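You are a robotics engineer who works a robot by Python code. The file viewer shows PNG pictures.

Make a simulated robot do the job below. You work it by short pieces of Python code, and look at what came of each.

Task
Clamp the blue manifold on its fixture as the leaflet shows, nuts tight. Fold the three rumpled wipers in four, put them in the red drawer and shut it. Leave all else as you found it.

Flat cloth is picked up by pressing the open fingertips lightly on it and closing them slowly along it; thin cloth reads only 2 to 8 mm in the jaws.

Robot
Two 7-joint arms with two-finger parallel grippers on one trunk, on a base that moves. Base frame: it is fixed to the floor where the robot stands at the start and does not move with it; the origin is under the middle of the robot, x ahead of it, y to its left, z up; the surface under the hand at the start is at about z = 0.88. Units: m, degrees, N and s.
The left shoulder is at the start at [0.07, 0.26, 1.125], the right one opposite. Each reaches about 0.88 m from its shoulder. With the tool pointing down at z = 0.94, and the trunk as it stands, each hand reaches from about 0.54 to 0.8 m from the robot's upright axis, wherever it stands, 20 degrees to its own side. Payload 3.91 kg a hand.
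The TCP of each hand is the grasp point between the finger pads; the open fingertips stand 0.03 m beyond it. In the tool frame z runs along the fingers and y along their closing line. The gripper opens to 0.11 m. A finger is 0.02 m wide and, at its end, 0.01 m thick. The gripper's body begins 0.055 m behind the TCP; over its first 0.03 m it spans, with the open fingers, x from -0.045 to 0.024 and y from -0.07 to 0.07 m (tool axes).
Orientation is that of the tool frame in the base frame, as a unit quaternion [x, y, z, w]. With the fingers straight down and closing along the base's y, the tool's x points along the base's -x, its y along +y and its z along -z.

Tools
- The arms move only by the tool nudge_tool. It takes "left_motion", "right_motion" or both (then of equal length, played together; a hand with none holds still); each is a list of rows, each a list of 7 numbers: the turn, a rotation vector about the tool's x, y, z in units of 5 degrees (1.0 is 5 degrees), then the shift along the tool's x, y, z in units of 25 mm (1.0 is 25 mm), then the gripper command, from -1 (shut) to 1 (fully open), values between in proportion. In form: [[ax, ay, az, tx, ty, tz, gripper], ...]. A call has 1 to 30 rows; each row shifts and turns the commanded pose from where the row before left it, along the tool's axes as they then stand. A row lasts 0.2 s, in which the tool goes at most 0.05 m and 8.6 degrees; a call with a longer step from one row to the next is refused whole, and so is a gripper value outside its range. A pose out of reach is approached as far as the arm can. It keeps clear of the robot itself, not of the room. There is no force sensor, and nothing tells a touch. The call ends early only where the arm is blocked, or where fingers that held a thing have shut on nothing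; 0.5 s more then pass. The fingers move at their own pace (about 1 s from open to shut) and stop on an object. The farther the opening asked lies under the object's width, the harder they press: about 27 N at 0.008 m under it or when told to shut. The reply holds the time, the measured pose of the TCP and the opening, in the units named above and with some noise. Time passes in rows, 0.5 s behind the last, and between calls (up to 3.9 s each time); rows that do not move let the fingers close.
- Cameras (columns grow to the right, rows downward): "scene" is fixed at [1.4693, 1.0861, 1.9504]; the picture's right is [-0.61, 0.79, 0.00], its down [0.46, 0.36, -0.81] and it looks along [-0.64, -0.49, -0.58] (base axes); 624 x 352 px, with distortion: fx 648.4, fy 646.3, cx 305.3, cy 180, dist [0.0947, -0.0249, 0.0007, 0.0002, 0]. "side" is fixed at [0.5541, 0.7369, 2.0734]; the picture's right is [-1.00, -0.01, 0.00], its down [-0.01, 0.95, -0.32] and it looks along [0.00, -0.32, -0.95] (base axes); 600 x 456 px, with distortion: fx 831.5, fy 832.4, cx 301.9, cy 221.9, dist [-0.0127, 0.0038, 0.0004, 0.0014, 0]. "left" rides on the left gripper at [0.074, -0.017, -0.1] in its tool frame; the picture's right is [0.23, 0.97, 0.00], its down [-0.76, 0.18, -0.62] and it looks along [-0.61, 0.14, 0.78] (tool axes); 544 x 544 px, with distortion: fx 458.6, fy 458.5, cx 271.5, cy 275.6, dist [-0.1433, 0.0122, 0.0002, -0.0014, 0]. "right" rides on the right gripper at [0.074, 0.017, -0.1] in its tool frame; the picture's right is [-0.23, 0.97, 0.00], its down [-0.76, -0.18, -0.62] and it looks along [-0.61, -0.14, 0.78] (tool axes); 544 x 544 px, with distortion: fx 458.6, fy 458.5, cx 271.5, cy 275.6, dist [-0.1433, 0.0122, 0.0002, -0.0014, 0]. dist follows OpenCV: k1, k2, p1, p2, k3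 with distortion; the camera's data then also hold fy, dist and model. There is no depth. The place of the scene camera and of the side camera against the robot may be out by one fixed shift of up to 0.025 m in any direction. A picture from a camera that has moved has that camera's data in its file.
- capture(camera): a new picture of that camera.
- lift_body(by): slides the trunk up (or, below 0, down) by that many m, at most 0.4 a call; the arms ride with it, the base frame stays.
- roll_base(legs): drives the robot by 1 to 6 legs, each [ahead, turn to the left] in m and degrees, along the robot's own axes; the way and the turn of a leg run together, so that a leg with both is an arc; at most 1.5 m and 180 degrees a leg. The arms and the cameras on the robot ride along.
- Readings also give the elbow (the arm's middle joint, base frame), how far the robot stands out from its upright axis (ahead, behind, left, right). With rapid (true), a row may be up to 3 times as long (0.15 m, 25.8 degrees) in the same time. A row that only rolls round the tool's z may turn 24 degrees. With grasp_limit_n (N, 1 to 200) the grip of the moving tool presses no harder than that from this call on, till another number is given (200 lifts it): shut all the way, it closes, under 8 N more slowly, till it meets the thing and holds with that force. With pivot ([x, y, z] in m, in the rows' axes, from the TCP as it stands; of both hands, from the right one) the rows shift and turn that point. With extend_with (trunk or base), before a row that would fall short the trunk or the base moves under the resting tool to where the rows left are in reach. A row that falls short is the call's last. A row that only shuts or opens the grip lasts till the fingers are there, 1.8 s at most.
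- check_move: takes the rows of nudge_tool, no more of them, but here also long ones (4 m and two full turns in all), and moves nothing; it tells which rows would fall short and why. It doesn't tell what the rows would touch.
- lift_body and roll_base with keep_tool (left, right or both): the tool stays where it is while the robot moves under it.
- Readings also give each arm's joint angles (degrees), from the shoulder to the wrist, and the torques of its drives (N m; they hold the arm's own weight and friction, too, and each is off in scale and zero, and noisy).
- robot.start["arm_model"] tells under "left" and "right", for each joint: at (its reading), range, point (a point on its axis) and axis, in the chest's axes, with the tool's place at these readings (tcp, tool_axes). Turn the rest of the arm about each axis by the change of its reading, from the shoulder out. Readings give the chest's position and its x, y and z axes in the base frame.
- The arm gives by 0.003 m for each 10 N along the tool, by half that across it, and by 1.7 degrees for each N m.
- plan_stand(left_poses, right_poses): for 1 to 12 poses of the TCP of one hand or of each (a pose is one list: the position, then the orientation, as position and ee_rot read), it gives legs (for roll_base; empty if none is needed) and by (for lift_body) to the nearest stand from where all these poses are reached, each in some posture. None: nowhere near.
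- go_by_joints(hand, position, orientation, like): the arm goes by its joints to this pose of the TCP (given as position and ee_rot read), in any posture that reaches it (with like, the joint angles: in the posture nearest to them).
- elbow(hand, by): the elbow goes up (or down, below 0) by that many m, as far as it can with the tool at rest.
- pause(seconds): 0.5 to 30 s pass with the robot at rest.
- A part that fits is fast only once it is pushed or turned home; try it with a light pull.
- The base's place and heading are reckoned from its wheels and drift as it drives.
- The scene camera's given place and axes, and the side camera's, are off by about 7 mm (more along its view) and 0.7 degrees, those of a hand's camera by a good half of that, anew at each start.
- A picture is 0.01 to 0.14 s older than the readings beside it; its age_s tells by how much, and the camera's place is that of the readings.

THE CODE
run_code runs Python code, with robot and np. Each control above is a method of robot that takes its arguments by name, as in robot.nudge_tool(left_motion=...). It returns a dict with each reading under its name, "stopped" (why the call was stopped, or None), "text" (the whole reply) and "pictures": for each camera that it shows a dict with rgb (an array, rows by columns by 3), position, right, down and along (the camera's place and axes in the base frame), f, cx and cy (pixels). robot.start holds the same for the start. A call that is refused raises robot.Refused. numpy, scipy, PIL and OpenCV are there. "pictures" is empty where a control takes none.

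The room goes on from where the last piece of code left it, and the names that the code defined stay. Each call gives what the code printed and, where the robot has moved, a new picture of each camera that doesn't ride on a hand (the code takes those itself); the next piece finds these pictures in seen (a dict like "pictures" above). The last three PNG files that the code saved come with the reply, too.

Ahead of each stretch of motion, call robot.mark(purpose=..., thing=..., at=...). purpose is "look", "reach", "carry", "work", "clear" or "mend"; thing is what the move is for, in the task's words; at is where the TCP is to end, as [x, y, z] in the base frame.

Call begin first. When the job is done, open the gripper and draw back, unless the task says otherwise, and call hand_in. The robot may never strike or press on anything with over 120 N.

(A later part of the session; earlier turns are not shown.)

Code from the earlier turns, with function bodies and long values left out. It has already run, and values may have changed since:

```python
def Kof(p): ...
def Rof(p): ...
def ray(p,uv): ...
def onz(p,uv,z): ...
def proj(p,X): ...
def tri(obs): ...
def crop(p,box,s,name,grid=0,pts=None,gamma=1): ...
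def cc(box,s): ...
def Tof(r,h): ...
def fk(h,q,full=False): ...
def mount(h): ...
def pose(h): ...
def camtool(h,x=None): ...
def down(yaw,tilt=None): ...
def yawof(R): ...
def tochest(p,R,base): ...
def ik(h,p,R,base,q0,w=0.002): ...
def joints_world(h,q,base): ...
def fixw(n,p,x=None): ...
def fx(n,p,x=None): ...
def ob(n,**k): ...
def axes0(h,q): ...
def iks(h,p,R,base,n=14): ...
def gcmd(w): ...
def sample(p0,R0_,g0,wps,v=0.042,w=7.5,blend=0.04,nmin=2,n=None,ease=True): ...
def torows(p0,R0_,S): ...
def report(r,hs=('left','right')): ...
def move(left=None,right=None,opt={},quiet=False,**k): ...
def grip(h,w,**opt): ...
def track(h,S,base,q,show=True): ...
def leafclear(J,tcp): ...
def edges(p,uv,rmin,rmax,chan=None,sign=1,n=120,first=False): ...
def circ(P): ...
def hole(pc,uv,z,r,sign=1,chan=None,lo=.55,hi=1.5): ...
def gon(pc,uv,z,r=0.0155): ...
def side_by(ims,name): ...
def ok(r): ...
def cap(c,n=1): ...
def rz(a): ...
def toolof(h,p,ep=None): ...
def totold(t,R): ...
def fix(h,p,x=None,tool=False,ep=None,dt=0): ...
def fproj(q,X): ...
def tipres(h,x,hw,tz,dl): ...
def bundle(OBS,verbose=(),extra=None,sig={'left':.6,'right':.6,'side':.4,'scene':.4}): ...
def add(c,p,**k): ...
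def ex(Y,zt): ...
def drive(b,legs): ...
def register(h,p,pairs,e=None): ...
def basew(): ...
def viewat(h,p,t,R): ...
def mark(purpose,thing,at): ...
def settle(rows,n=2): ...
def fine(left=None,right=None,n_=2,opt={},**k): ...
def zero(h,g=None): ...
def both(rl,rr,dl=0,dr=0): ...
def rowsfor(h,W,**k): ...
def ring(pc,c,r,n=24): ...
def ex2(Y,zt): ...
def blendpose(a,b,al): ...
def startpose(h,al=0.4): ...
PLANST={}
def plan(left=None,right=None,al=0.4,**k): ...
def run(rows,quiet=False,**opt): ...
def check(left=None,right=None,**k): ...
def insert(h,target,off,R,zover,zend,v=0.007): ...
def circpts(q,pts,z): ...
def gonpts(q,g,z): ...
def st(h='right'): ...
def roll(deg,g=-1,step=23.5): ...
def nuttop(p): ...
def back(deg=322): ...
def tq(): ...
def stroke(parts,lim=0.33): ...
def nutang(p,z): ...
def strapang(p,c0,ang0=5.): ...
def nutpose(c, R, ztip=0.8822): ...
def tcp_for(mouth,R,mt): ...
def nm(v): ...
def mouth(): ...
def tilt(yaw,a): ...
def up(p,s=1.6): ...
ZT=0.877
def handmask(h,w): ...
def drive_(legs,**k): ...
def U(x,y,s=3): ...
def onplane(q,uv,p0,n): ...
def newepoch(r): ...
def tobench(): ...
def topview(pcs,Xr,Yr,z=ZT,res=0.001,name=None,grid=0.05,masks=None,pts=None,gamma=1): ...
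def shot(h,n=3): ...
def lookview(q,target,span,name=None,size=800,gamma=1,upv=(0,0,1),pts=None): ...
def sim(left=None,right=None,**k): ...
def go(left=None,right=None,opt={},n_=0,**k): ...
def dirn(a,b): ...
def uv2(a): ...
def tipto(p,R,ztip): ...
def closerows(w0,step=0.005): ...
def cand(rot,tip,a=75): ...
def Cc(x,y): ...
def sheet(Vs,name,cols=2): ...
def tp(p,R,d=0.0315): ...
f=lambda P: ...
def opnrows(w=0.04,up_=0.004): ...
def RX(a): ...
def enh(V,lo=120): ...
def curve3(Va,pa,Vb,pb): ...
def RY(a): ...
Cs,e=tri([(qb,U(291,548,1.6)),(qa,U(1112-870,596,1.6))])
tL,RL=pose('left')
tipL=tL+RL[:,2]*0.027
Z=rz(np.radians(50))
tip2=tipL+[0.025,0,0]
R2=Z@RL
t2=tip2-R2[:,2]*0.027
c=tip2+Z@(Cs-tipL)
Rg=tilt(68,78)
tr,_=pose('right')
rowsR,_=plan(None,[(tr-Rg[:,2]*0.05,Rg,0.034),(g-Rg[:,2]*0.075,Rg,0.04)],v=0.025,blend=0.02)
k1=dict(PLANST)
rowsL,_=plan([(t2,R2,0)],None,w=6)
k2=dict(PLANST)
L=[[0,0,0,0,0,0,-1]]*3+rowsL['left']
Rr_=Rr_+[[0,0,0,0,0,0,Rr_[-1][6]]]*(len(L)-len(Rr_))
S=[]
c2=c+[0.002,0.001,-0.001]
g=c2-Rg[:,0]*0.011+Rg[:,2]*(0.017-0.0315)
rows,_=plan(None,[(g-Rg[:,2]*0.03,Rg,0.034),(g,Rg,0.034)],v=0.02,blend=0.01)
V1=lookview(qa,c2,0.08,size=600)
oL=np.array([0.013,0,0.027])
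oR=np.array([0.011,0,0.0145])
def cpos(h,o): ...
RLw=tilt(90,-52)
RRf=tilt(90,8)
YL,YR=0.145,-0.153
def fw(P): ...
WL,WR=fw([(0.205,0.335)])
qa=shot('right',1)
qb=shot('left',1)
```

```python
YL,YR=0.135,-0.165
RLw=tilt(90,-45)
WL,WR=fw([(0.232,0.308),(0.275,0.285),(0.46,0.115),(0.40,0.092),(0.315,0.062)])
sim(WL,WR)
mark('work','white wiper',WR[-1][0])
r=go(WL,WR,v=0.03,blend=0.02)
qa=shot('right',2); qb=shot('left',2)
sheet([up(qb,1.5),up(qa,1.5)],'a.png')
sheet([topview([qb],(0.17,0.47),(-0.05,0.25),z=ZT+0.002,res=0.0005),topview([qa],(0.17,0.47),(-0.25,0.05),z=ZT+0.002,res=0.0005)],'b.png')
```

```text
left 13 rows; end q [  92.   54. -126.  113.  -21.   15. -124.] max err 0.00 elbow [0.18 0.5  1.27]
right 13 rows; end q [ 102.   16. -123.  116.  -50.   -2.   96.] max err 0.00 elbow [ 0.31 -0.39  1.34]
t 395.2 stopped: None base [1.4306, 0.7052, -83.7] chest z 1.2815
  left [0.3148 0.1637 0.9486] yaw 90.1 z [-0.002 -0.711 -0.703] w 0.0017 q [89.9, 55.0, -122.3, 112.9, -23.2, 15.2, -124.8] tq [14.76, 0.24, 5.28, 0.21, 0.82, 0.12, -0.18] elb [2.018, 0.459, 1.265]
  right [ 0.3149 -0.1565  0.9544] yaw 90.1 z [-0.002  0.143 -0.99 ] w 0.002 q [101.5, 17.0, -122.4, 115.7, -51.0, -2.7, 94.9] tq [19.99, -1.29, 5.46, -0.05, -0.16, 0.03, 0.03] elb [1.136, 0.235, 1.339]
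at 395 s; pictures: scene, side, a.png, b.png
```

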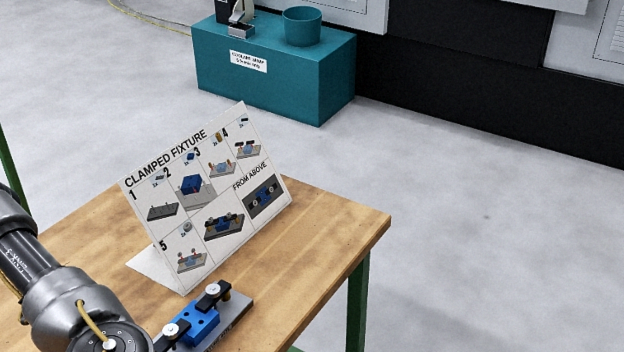

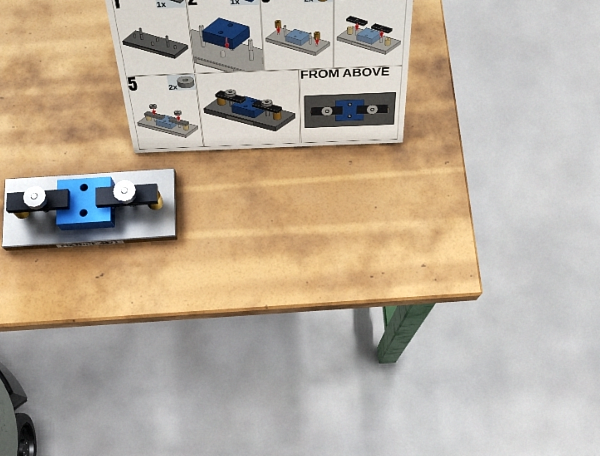

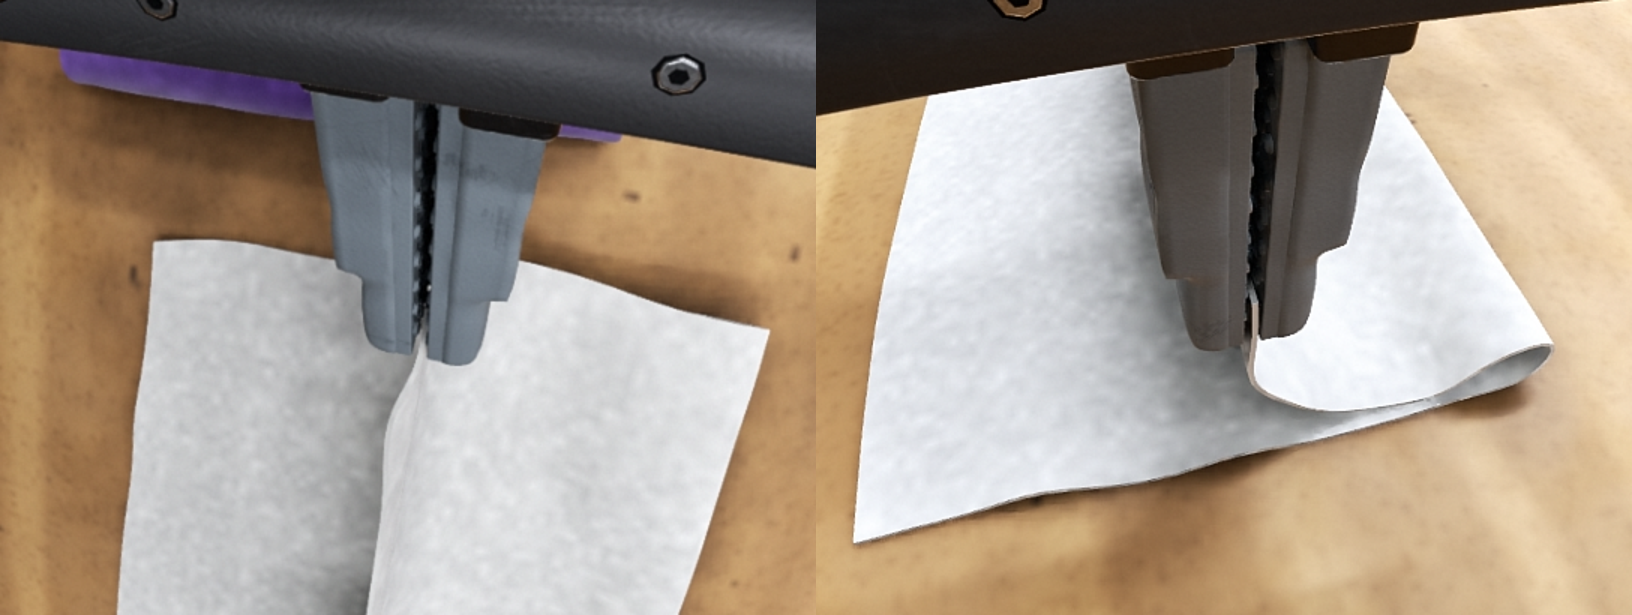

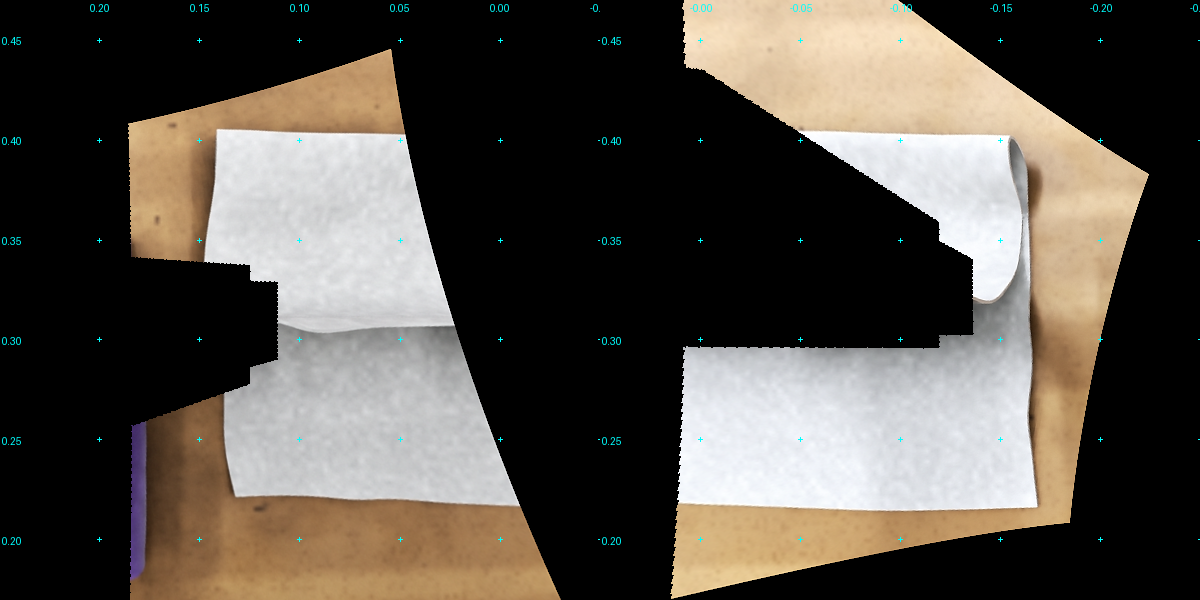

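```python
eL=np.array([0.248,0.132,ZT+0.027])-RLw@oL;eR=np.array([0.243,-0.168,ZT+0.028])-RRf@oR
mark('work','white wiper',eR)
r=go([(eL+[0.014,0,0.012],RLw,0),(eL,RLw,0)],[(eR+[0.014,0,0.012],RRf,0),(eR,RRf,0)],v=0.02,blend=0.01)
mark('clear','white wiper',eR+[0.04,0,0.08])
run({'left':opnrows(),'right':opnrows()},quiet=True)
RL2=tilt(110,-25)
r=go([(eL+[0,0.005,0.035],RLw,0.04),((0.29,0.10,1.03),RL2,0.04)],[(eR+[0,0,0.03],RRf,0.04),(eR+[0.05,-0.01,0.10],RRf,0.04)],v=0.035,blend=0.02)
qa=shot('right',2); qb=shot('left',2)
sheet([up(qb,1.5),up(qa,1.5)],'a.png')
sheet([topview([qb],(0.17,0.47),(-0.05,0.25),z=ZT+0.004,res=0.0005),topview([qa],(0.17,0.47),(-0.25,0.05),z=ZT+0.004,res=0.0005)],'b.png')
```

```text
t 397.0 stopped: None base [1.4306, 0.7052, -83.7] chest z 1.2804
  left [0.2485 0.1602 0.9164] yaw 89.8 z [ 0.006 -0.708 -0.707] w 0.0017 q [83.7, 59.0, -124.1, 121.7, -20.0, 5.0, -129.5] tq [10.03, 0.81, 2.64, 1.36, -0.43, -0.17, -0.08] elb [2.031, 0.485, 1.239]
  right [ 0.243  -0.159   0.9223] yaw 90.1 z [ 0.006  0.137 -0.991] w 0.002 q [97.0, 14.7, -124.7, 127.0, -51.0, -15.8, 104.8] tq [17.03, -2.61, 3.78, 2.35, -0.19, 0.26, 0.14] elb [1.151, 0.2301, 1.309]
t 400.1 stopped: None base [1.4306, 0.7052, -83.7] chest z 1.2797
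  left [0.2899 0.0999 1.0304] yaw 109.9 z [ 0.144 -0.399 -0.905] w 0.0397 q [106.9, 38.9, -117.1, 134.0, -45.6, -10.2, -71.4] tq [15.27, -2.09, 5.35, -0.79, 0.85, -0.25, -0.13] elb [1.946, 0.387, 1.357]
  right [ 0.2926 -0.1688  1.0205] yaw 90.1 z [ 0.005  0.136 -0.991] w 0.04 q [110.6, 19.9, -119.2, 125.3, -53.6, 1.9, 102.1] tq [18.21, -1.64, 6.04, -0.62, 0.35, -0.17, 0.11] elb [1.116, 0.252, 1.394]
at 400 s; pictures: scene, side, a.png, b.png
```

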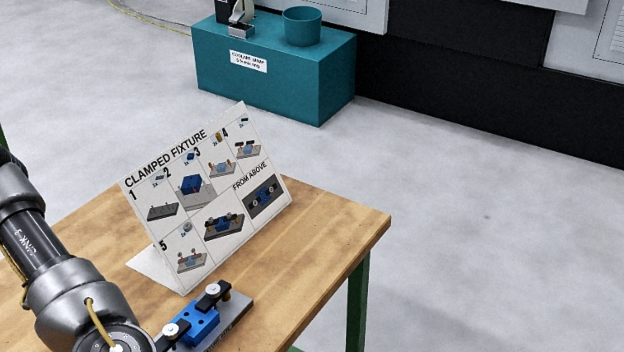

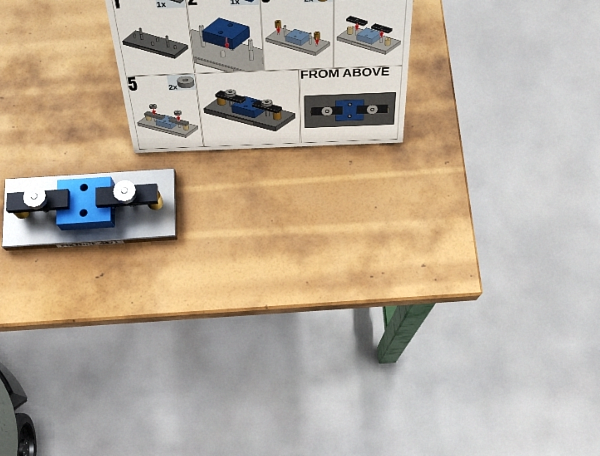

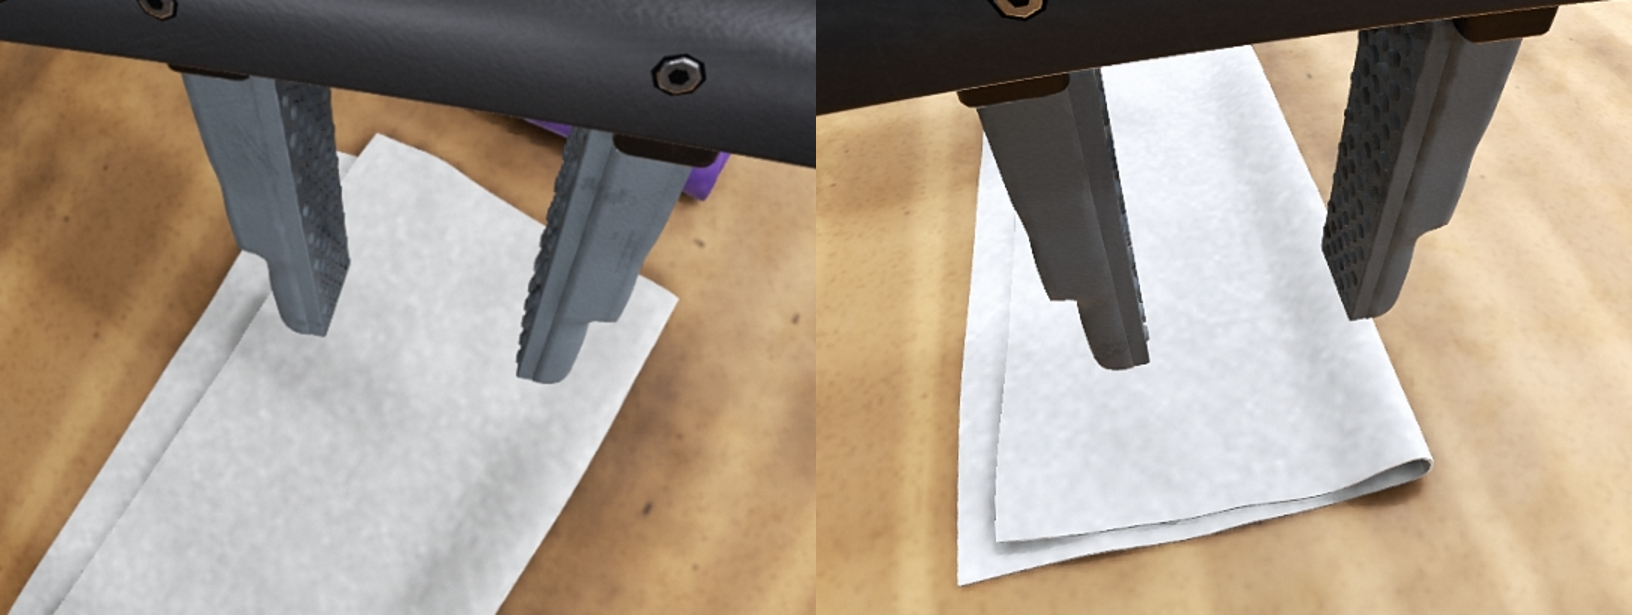

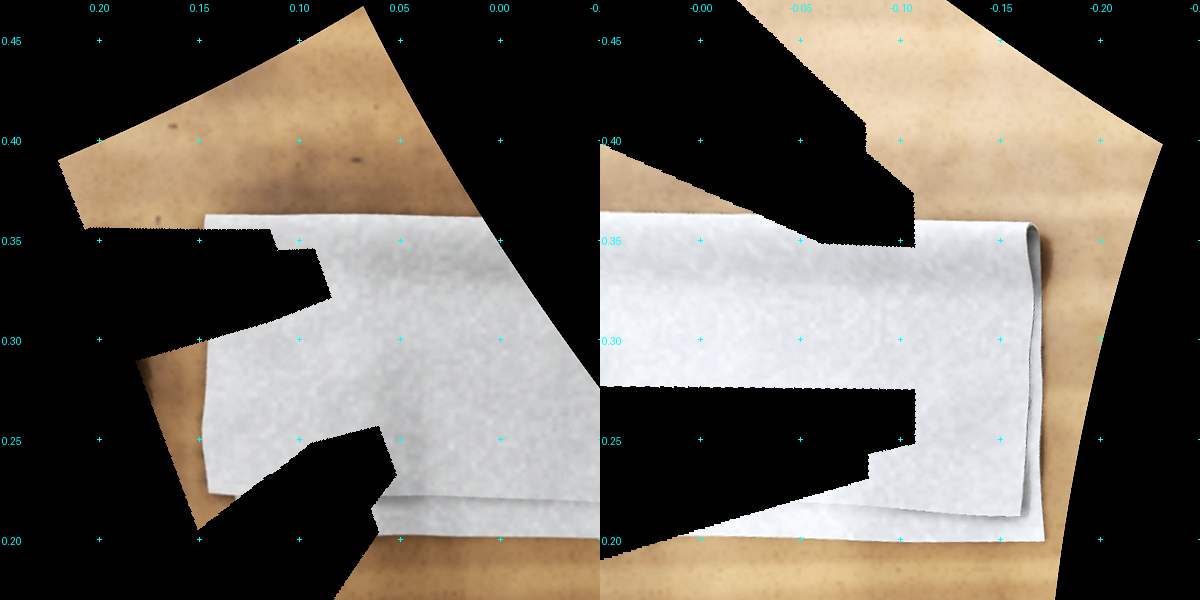

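```python
Rp=down(179.5)
pp=tp((0.288,-0.013,ZT+0.0025),Rp)
Rrw=tilt(60,25)
WL=[(pp+[0,0.01,0.06],down(170),0.046),(pp+[0,0,0.02],Rp,0.046)]
WR=[((0.33,-0.27,1.07),Rrw,0.09)]
sim(WL,WR)
mark('reach','white wiper',pp)
r=go(WL,WR,w=8)
r=go([(pp,Rp,0.046)],v=0.011,n_=1);st('left')
run({'left':closerows(0.046)})
qa=shot('right',2); qb=shot('left',2)
sheet([lookview(qb,(0.28,-0.013,ZT+0.01),0.14,size=700),lookview(qa,(0.28,-0.013,ZT+0.01),0.3,size=700)],'a.png')
```

```text
left 12 rows; end q [  98.    1. -119.  109.  -60.   -2.   15.] max err 0.00 elbow [0.32 0.19 1.31]
right 12 rows; end q [ 115.   48. -119.  131.  -48.   -3.  110.] max err 0.00 elbow [ 0.2  -0.58  1.38]
t 403.0 stopped: None base [1.4306, 0.7052, -83.7] chest z 1.2797
  left [ 0.2882 -0.0128  0.9299] yaw 179.4 z [ 0.004  0.007 -1.   ] w 0.0458 q [98.3, 0.2, -120.2, 109.3, -59.3, -1.6, 15.2] tq [18.82, 0.57, 5.09, -0.73, -0.04, -0.17, -0.14] elb [1.715, 0.287, 1.319]
  right [ 0.3301 -0.2706  1.0695] yaw 59.7 z [ 0.208  0.362 -0.908] w 0.0905 q [115.6, 48.6, -120.1, 130.7, -48.1, -2.3, 110.1] tq [16.32, -6.47, 6.78, -0.77, 0.84, -0.18, 0.11] elb [0.944, 0.33, 1.383]
t 404.2 stopped: None base [1.4306, 0.7052, -83.7] chest z 1.2797
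  left [ 0.2877 -0.0133  0.9119] yaw 179.3 z [ 0.005  0.005 -1.   ] w 0.0458 q [96.0, -0.2, -121.3, 107.7, -58.6, -3.3, 14.0] tq [16.96, -0.16, 4.41, -1.09, 0.17, -0.17, -0.21] elb [1.712, 0.285, 1.303]
  meas z 0.9119 cmd z 0.9110  xy err [-0.0003 -0.0003]  yaw lag -0.2
t 408.3 stopped: None base [1.4306, 0.7052, -83.7] chest z 1.2797
  left [ 0.2878 -0.0129  0.9118] yaw 179.6 z [ 0.005 -0.003 -1.   ] w 0.0023 q [95.9, 0.3, -121.2, 107.9, -58.4, -3.7, 14.0] tq [17.48, -0.5, 4.65, -0.91, 0.07, -0.2, -0.14] elb [1.715, 0.286, 1.302]
at 408 s; pictures: scene, side, a.png
```

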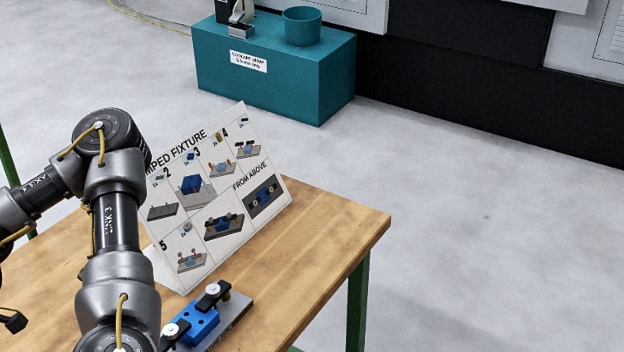

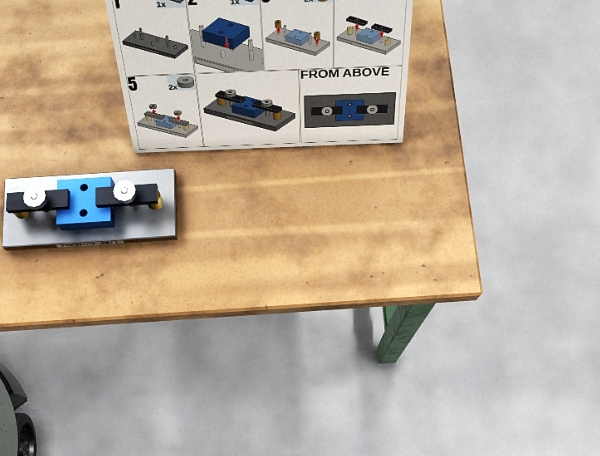

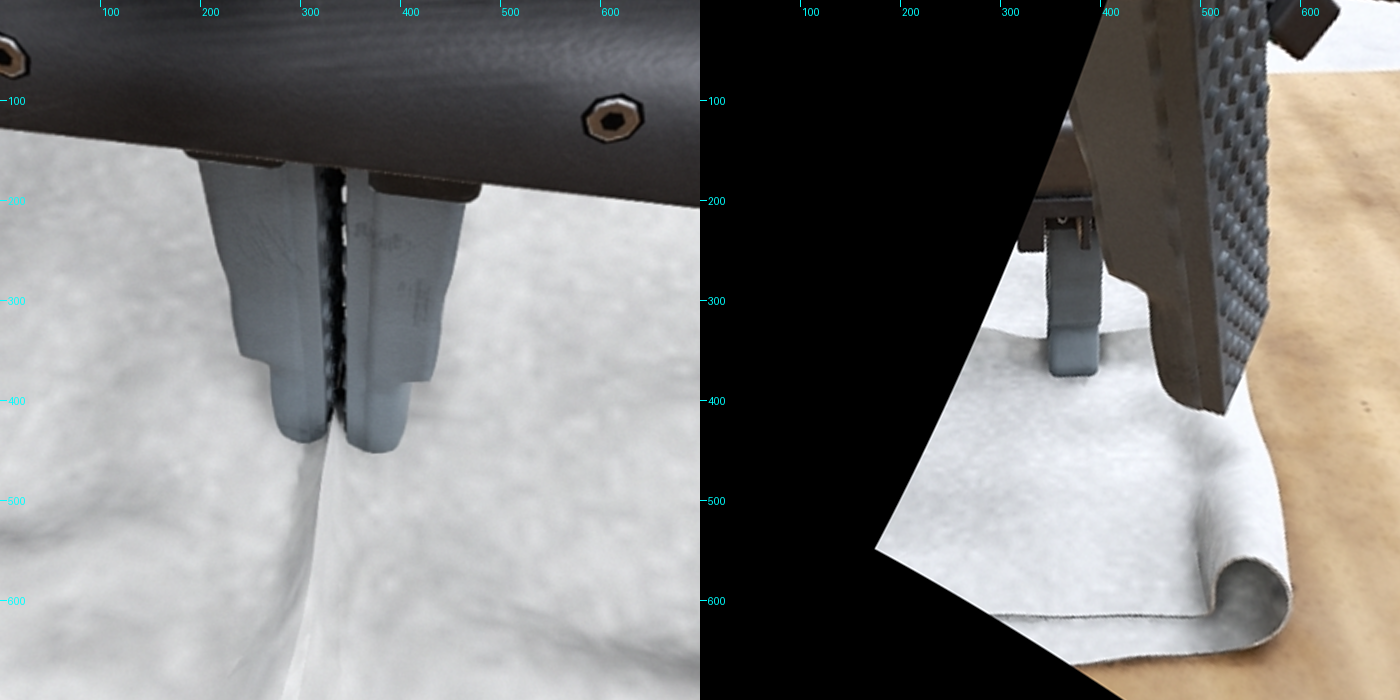

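```python
sheet([up(qb,1.5),up(qa,1.5)],'a.png')
topview([qa],(0.17,0.42),(-0.22,0.08),z=ZT+0.003,res=0.0004,name='b.png',grid=0.02);
```

```text
at 408 s; pictures: a.png, b.png
```

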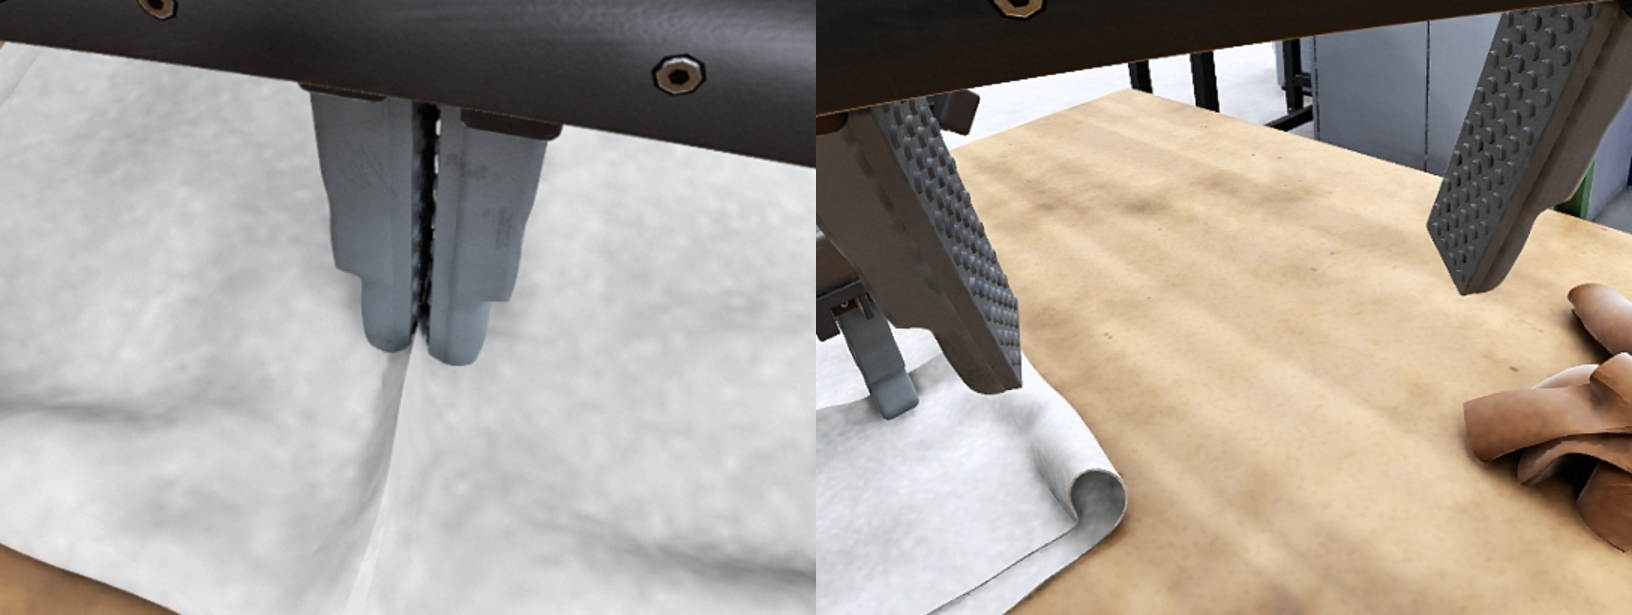

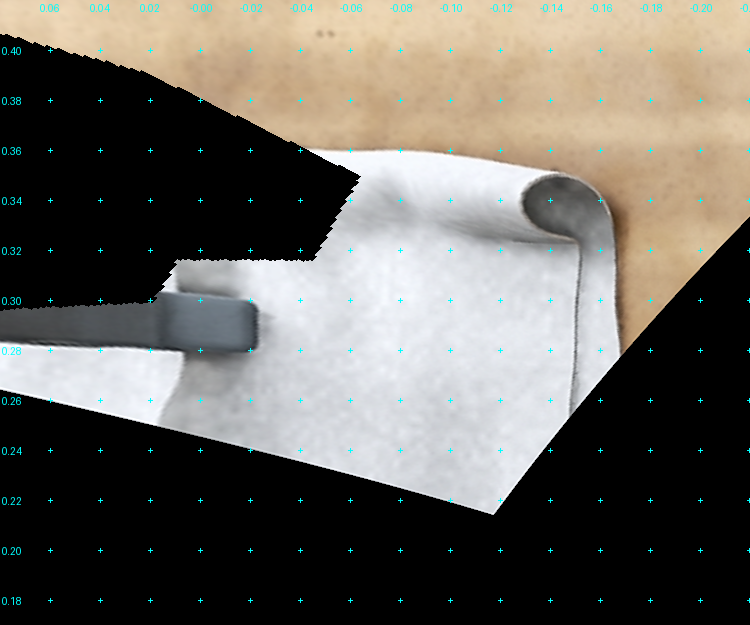

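```python
p1=pp+[-0.016,-0.009,0]
mark('mend','white wiper',p1)
r=go([(pp+[-0.004,-0.002,0],Rp,0.014),(p1,Rp,0.036)],v=0.003,al=0,n_=1);st('left')
r=go([(p1+[0.004,0.002,0.012],Rp,0.04)],v=0.01,al=0)
qa=shot('right',2); qb=shot('left',2)
sheet([up(qb,1.5),up(qa,1.5)],'a.png')
sheet([topview([qb],(0.15,0.42),(-0.22,0.18),z=ZT+0.003,res=0.0005,grid=0.02),topview([qa],(0.15,0.42),(-0.22,0.08),z=ZT+0.003,res=0.0005,grid=0.02)],'b.png')
```

```text
t 410.2 stopped: None base [1.4306, 0.7052, -83.7] chest z 1.2797
  left [ 0.2727 -0.0215  0.9118] yaw 179.7 z [ 0.007  0.002 -1.   ] w 0.0342 q [95.5, -1.5, -120.5, 109.6, -59.4, -4.8, 17.5] tq [16.3, -1.07, 4.68, -0.12, 0.1, 0.06, -0.07] elb [1.704, 0.285, 1.3]
  meas z 0.9118 cmd z 0.9110  xy err [0.0007 0.0005]  yaw lag 0.2
t 411.2 stopped: None base [1.4306, 0.7052, -83.7] chest z 1.2797
  left [ 0.2758 -0.0201  0.9231] yaw 179.7 z [-0.001 -0.003 -1.   ] w 0.0394 q [96.8, -0.6, -119.5, 110.1, -59.6, -3.2, 17.1] tq [18.2, -0.56, 4.9, -0.91, -0.16, -0.03, -0.11] elb [1.709, 0.286, 1.309]
at 411 s; pictures: scene, side, a.png, b.png
```

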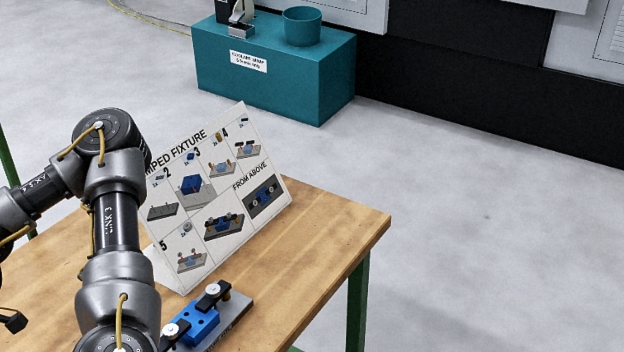

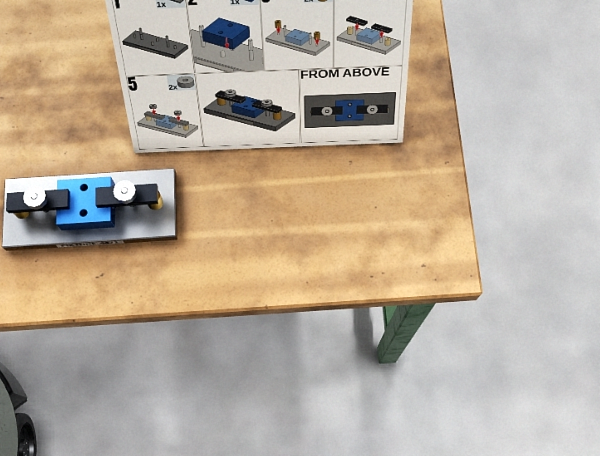

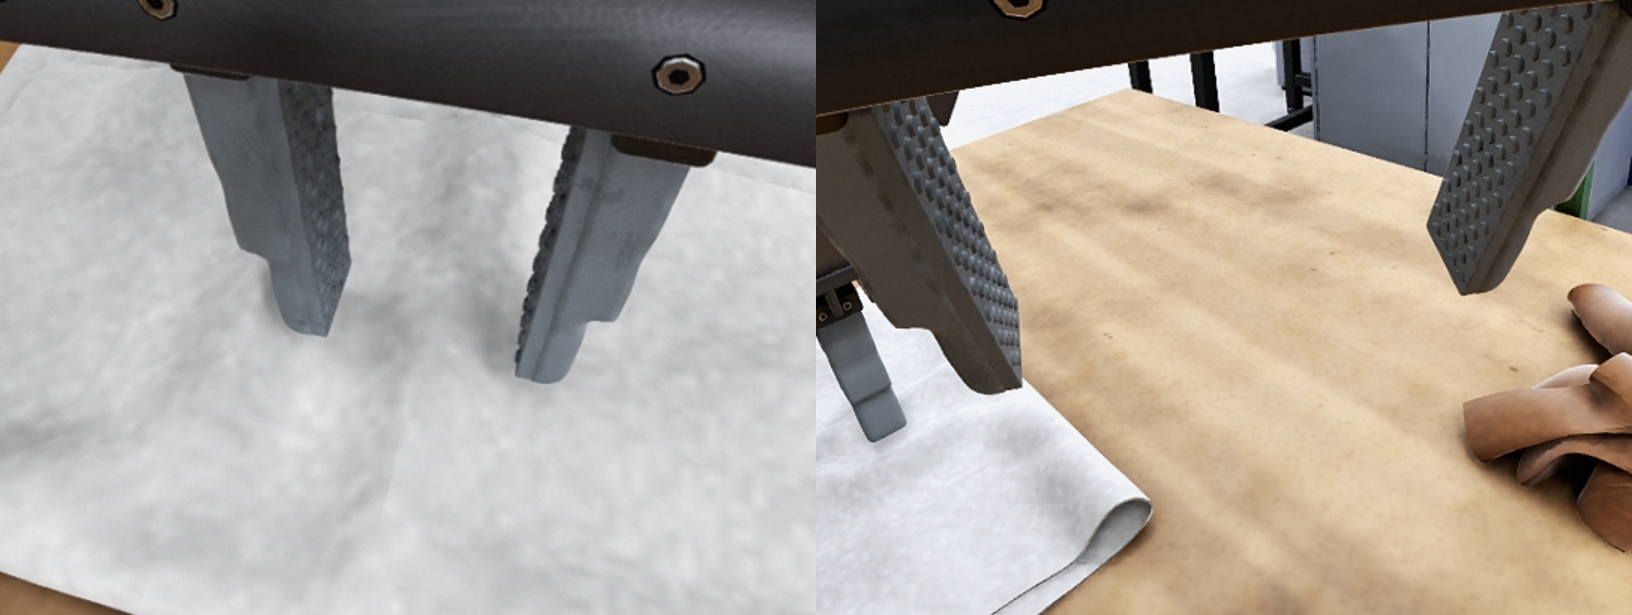

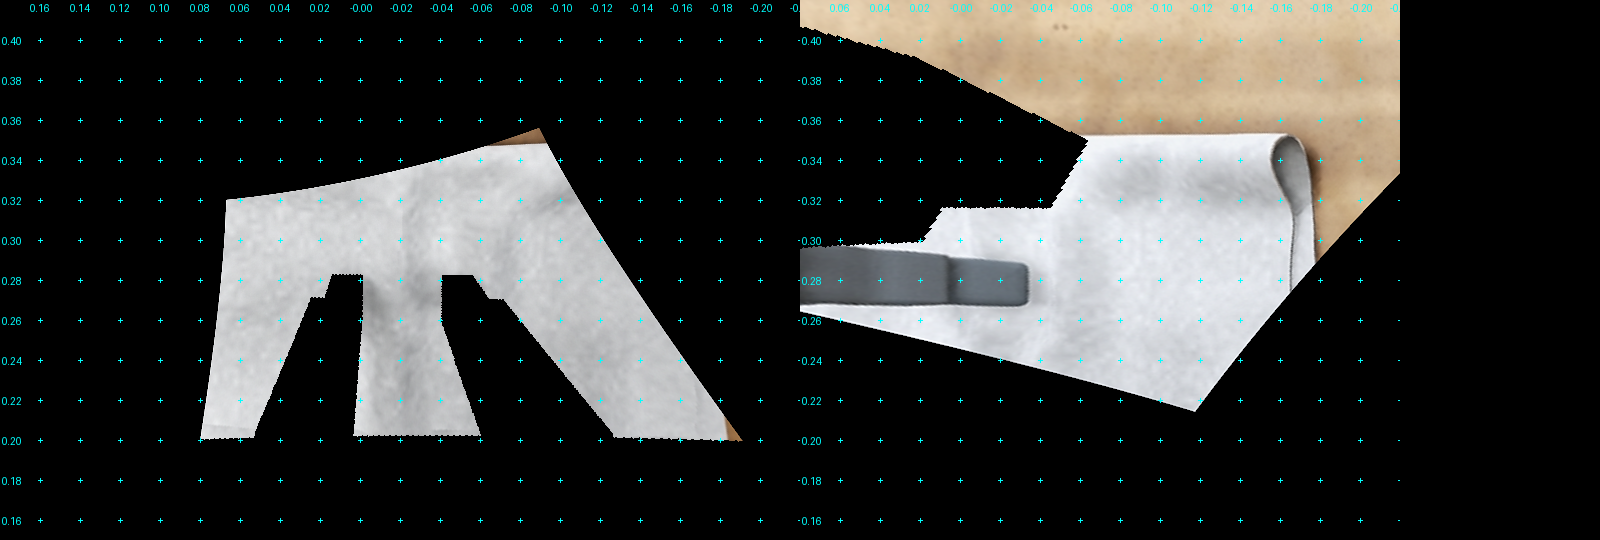

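```python
pp=tp((0.278,-0.0205,0.8757),Rp)
mark('reach','white wiper',pp)
r=go([(pp+[0,0,0.012],Rp,0.06),(pp,Rp,0.06)],v=0.005,n_=2);st('left')
run({'left':closerows(0.06)});st('left')
qa=shot('right',2); qb=shot('left',2)
sheet([up(qb,1.5),up(qa,1.5)],'a.png')
topview([qa],(0.17,0.42),(-0.22,0.08),z=ZT+0.003,res=0.0005,name='b.png',grid=0.02);
```

```text
t 412.6 stopped: None base [1.4306, 0.7052, -83.7] chest z 1.2798
  left [ 0.2778 -0.0204  0.9117] yaw 179.6 z [ 0.007  0.001 -1.   ] w 0.0603 q [95.4, -1.0, -120.4, 108.6, -59.4, -4.4, 16.2] tq [15.06, -0.68, 3.14, -1.17, 0.32, -0.25, -0.13] elb [1.707, 0.285, 1.299]
  meas z 0.9117 cmd z 0.9072  xy err [-0.0002  0.0001]  yaw lag 0.1
t 422.2 stopped: None base [1.4306, 0.7052, -83.7] chest z 1.2797
  left [ 0.2782 -0.0197  0.9117] yaw 179.3 z [ 0.006  0.002 -1.   ] w 0.0058 q [95.4, -0.9, -120.4, 108.6, -59.4, -4.3, 15.7] tq [14.55, -1.05, 3.46, -0.84, 0.4, -0.25, -0.14] elb [1.707, 0.285, 1.299]
  meas z 0.9117 cmd z 0.9071  xy err [0.0002 0.0008]  yaw lag -0.2
at 422 s; pictures: scene, side, a.png, b.png
```

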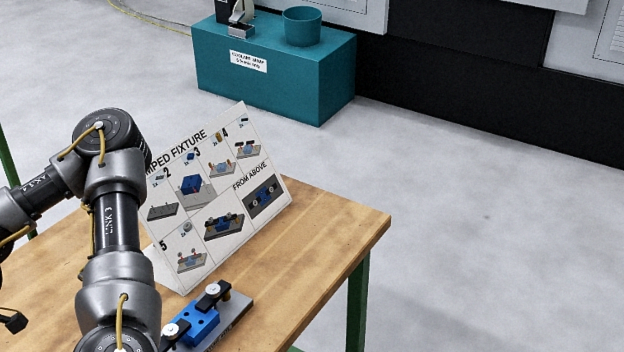

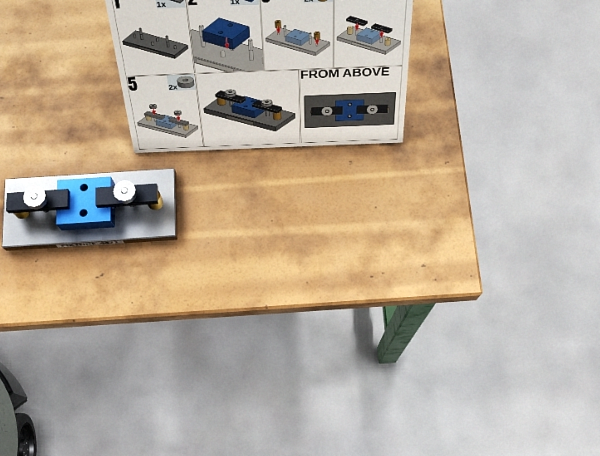

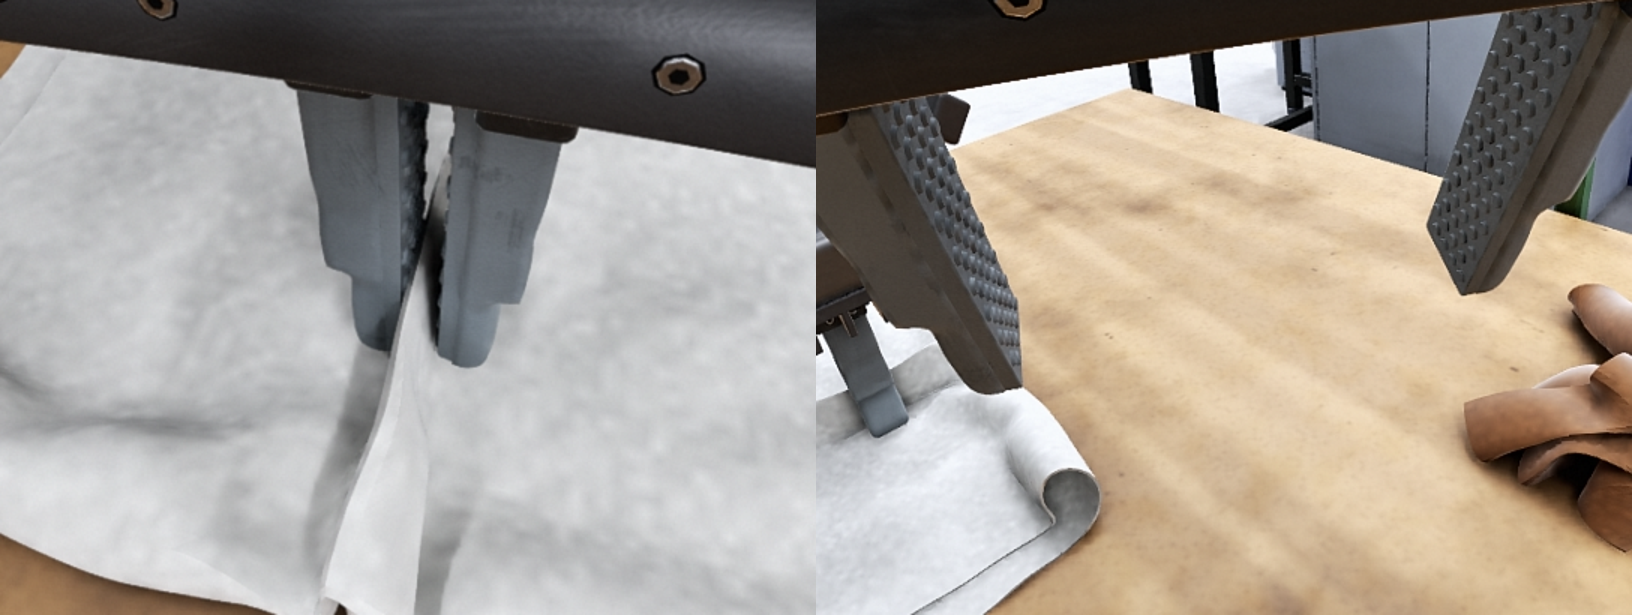

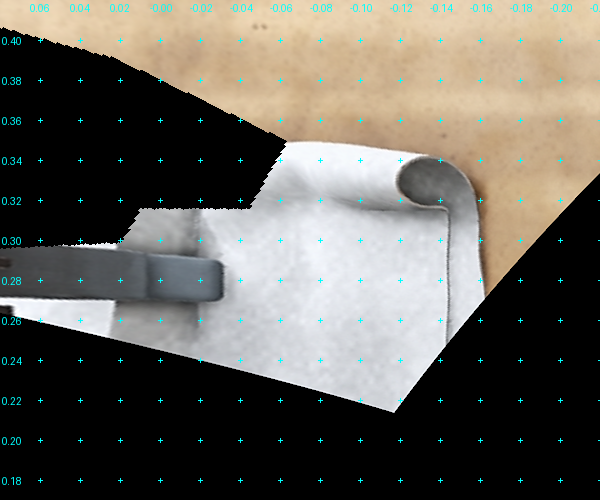

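```python
W=[(tp((0.278,-0.02,ZT+0.11),Rp),Rp,0),(tp((0.265,0.02,ZT+0.165),Rp),Rp,0),(tp((0.255,0.13,ZT+0.18),Rp),Rp,0)]
mark('work','white wiper',W[-1][0])
r=go(W,[((0.31,-0.25,1.06),tilt(85,35),0.09)],v=0.024,al=0)
robot.pause(seconds=0.8)
qa=shot('right',1); qb=shot('left',1)
sheet([up(qb,1.5),lookview(qa,(0.255,0.13,ZT+0.1),0.32,size=700)],'a.png')
```

```text
t 425.5 stopped: None base [1.4306, 0.7052, -83.7] chest z 1.2792
  left [0.2555 0.1301 1.0886] yaw 179.3 z [ 0.005  0.002 -1.   ] w 0.0032 q [119.8, 26.4, -112.6, 136.2, -65.2, 12.3, 15.9] tq [15.73, -2.28, 4.53, -2.93, -0.23, 0.02, -0.09] elb [1.874, 0.37, 1.444]
  right [ 0.3104 -0.2502  1.0594] yaw 84.9 z [ 0.049  0.572 -0.819] w 0.0905 q [108.8, 53.9, -118.1, 127.3, -38.9, 8.8, 79.5] tq [15.79, -6.13, 7.16, -0.13, 1.14, 0.11, 0.04] elb [0.919, 0.341, 1.344]
at 427 s; pictures: scene, side, a.png
```

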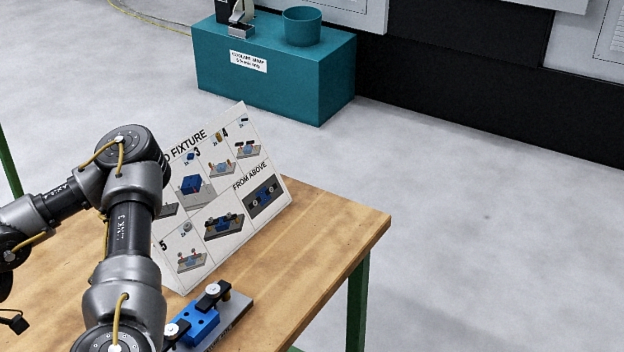

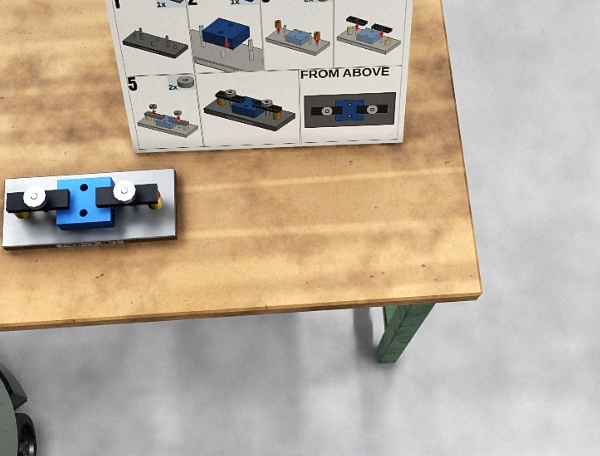

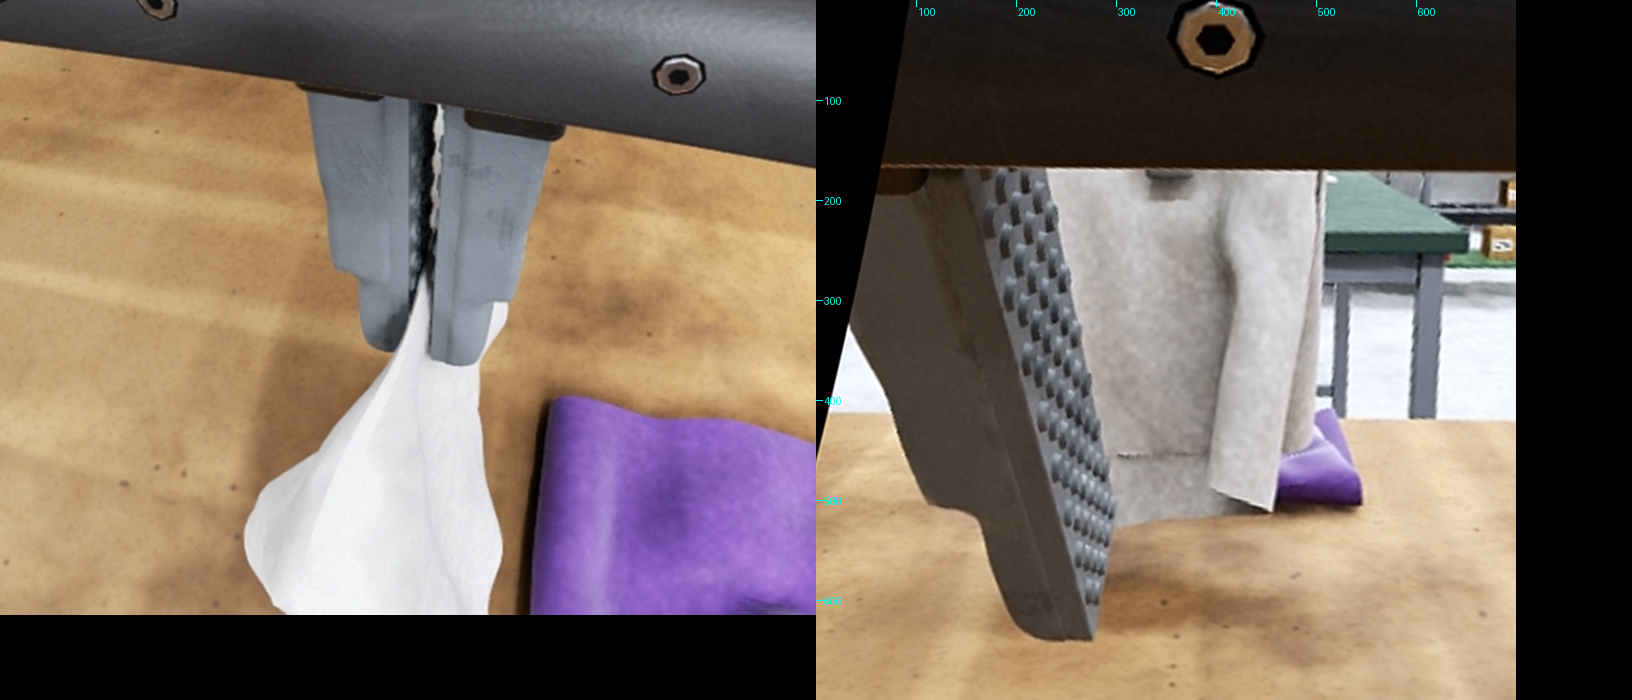

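```python
mark('look','white wiper',(0.29,-0.22,1.06))
r=go(None,[((0.29,-0.22,1.06),tilt(100,42),0.1)])
qa=shot('right',2); qb=shot('left',2)
V=lookview(qa,(0.255,0.13,ZT+0.11),0.28,size=800);sheet([enh(V,30),lookview(qb,(0.255,0.13,ZT+0.14),0.22,size=800,gamma=1.8)],'a.png')
```

```text
t 428.6 stopped: None base [1.4306, 0.7052, -83.7] chest z 1.2786
  right [ 0.2904 -0.2201  1.0602] yaw 99.8 z [-0.114  0.66  -0.742] w 0.0986 q [105.8, 51.6, -117.9, 124.9, -33.5, 18.2, 67.5] tq [16.21, -4.74, 7.48, 0.66, 1.35, 0.07, 0.18] elb [0.931, 0.328, 1.334]
at 429 s; pictures: scene, side, a.png
```

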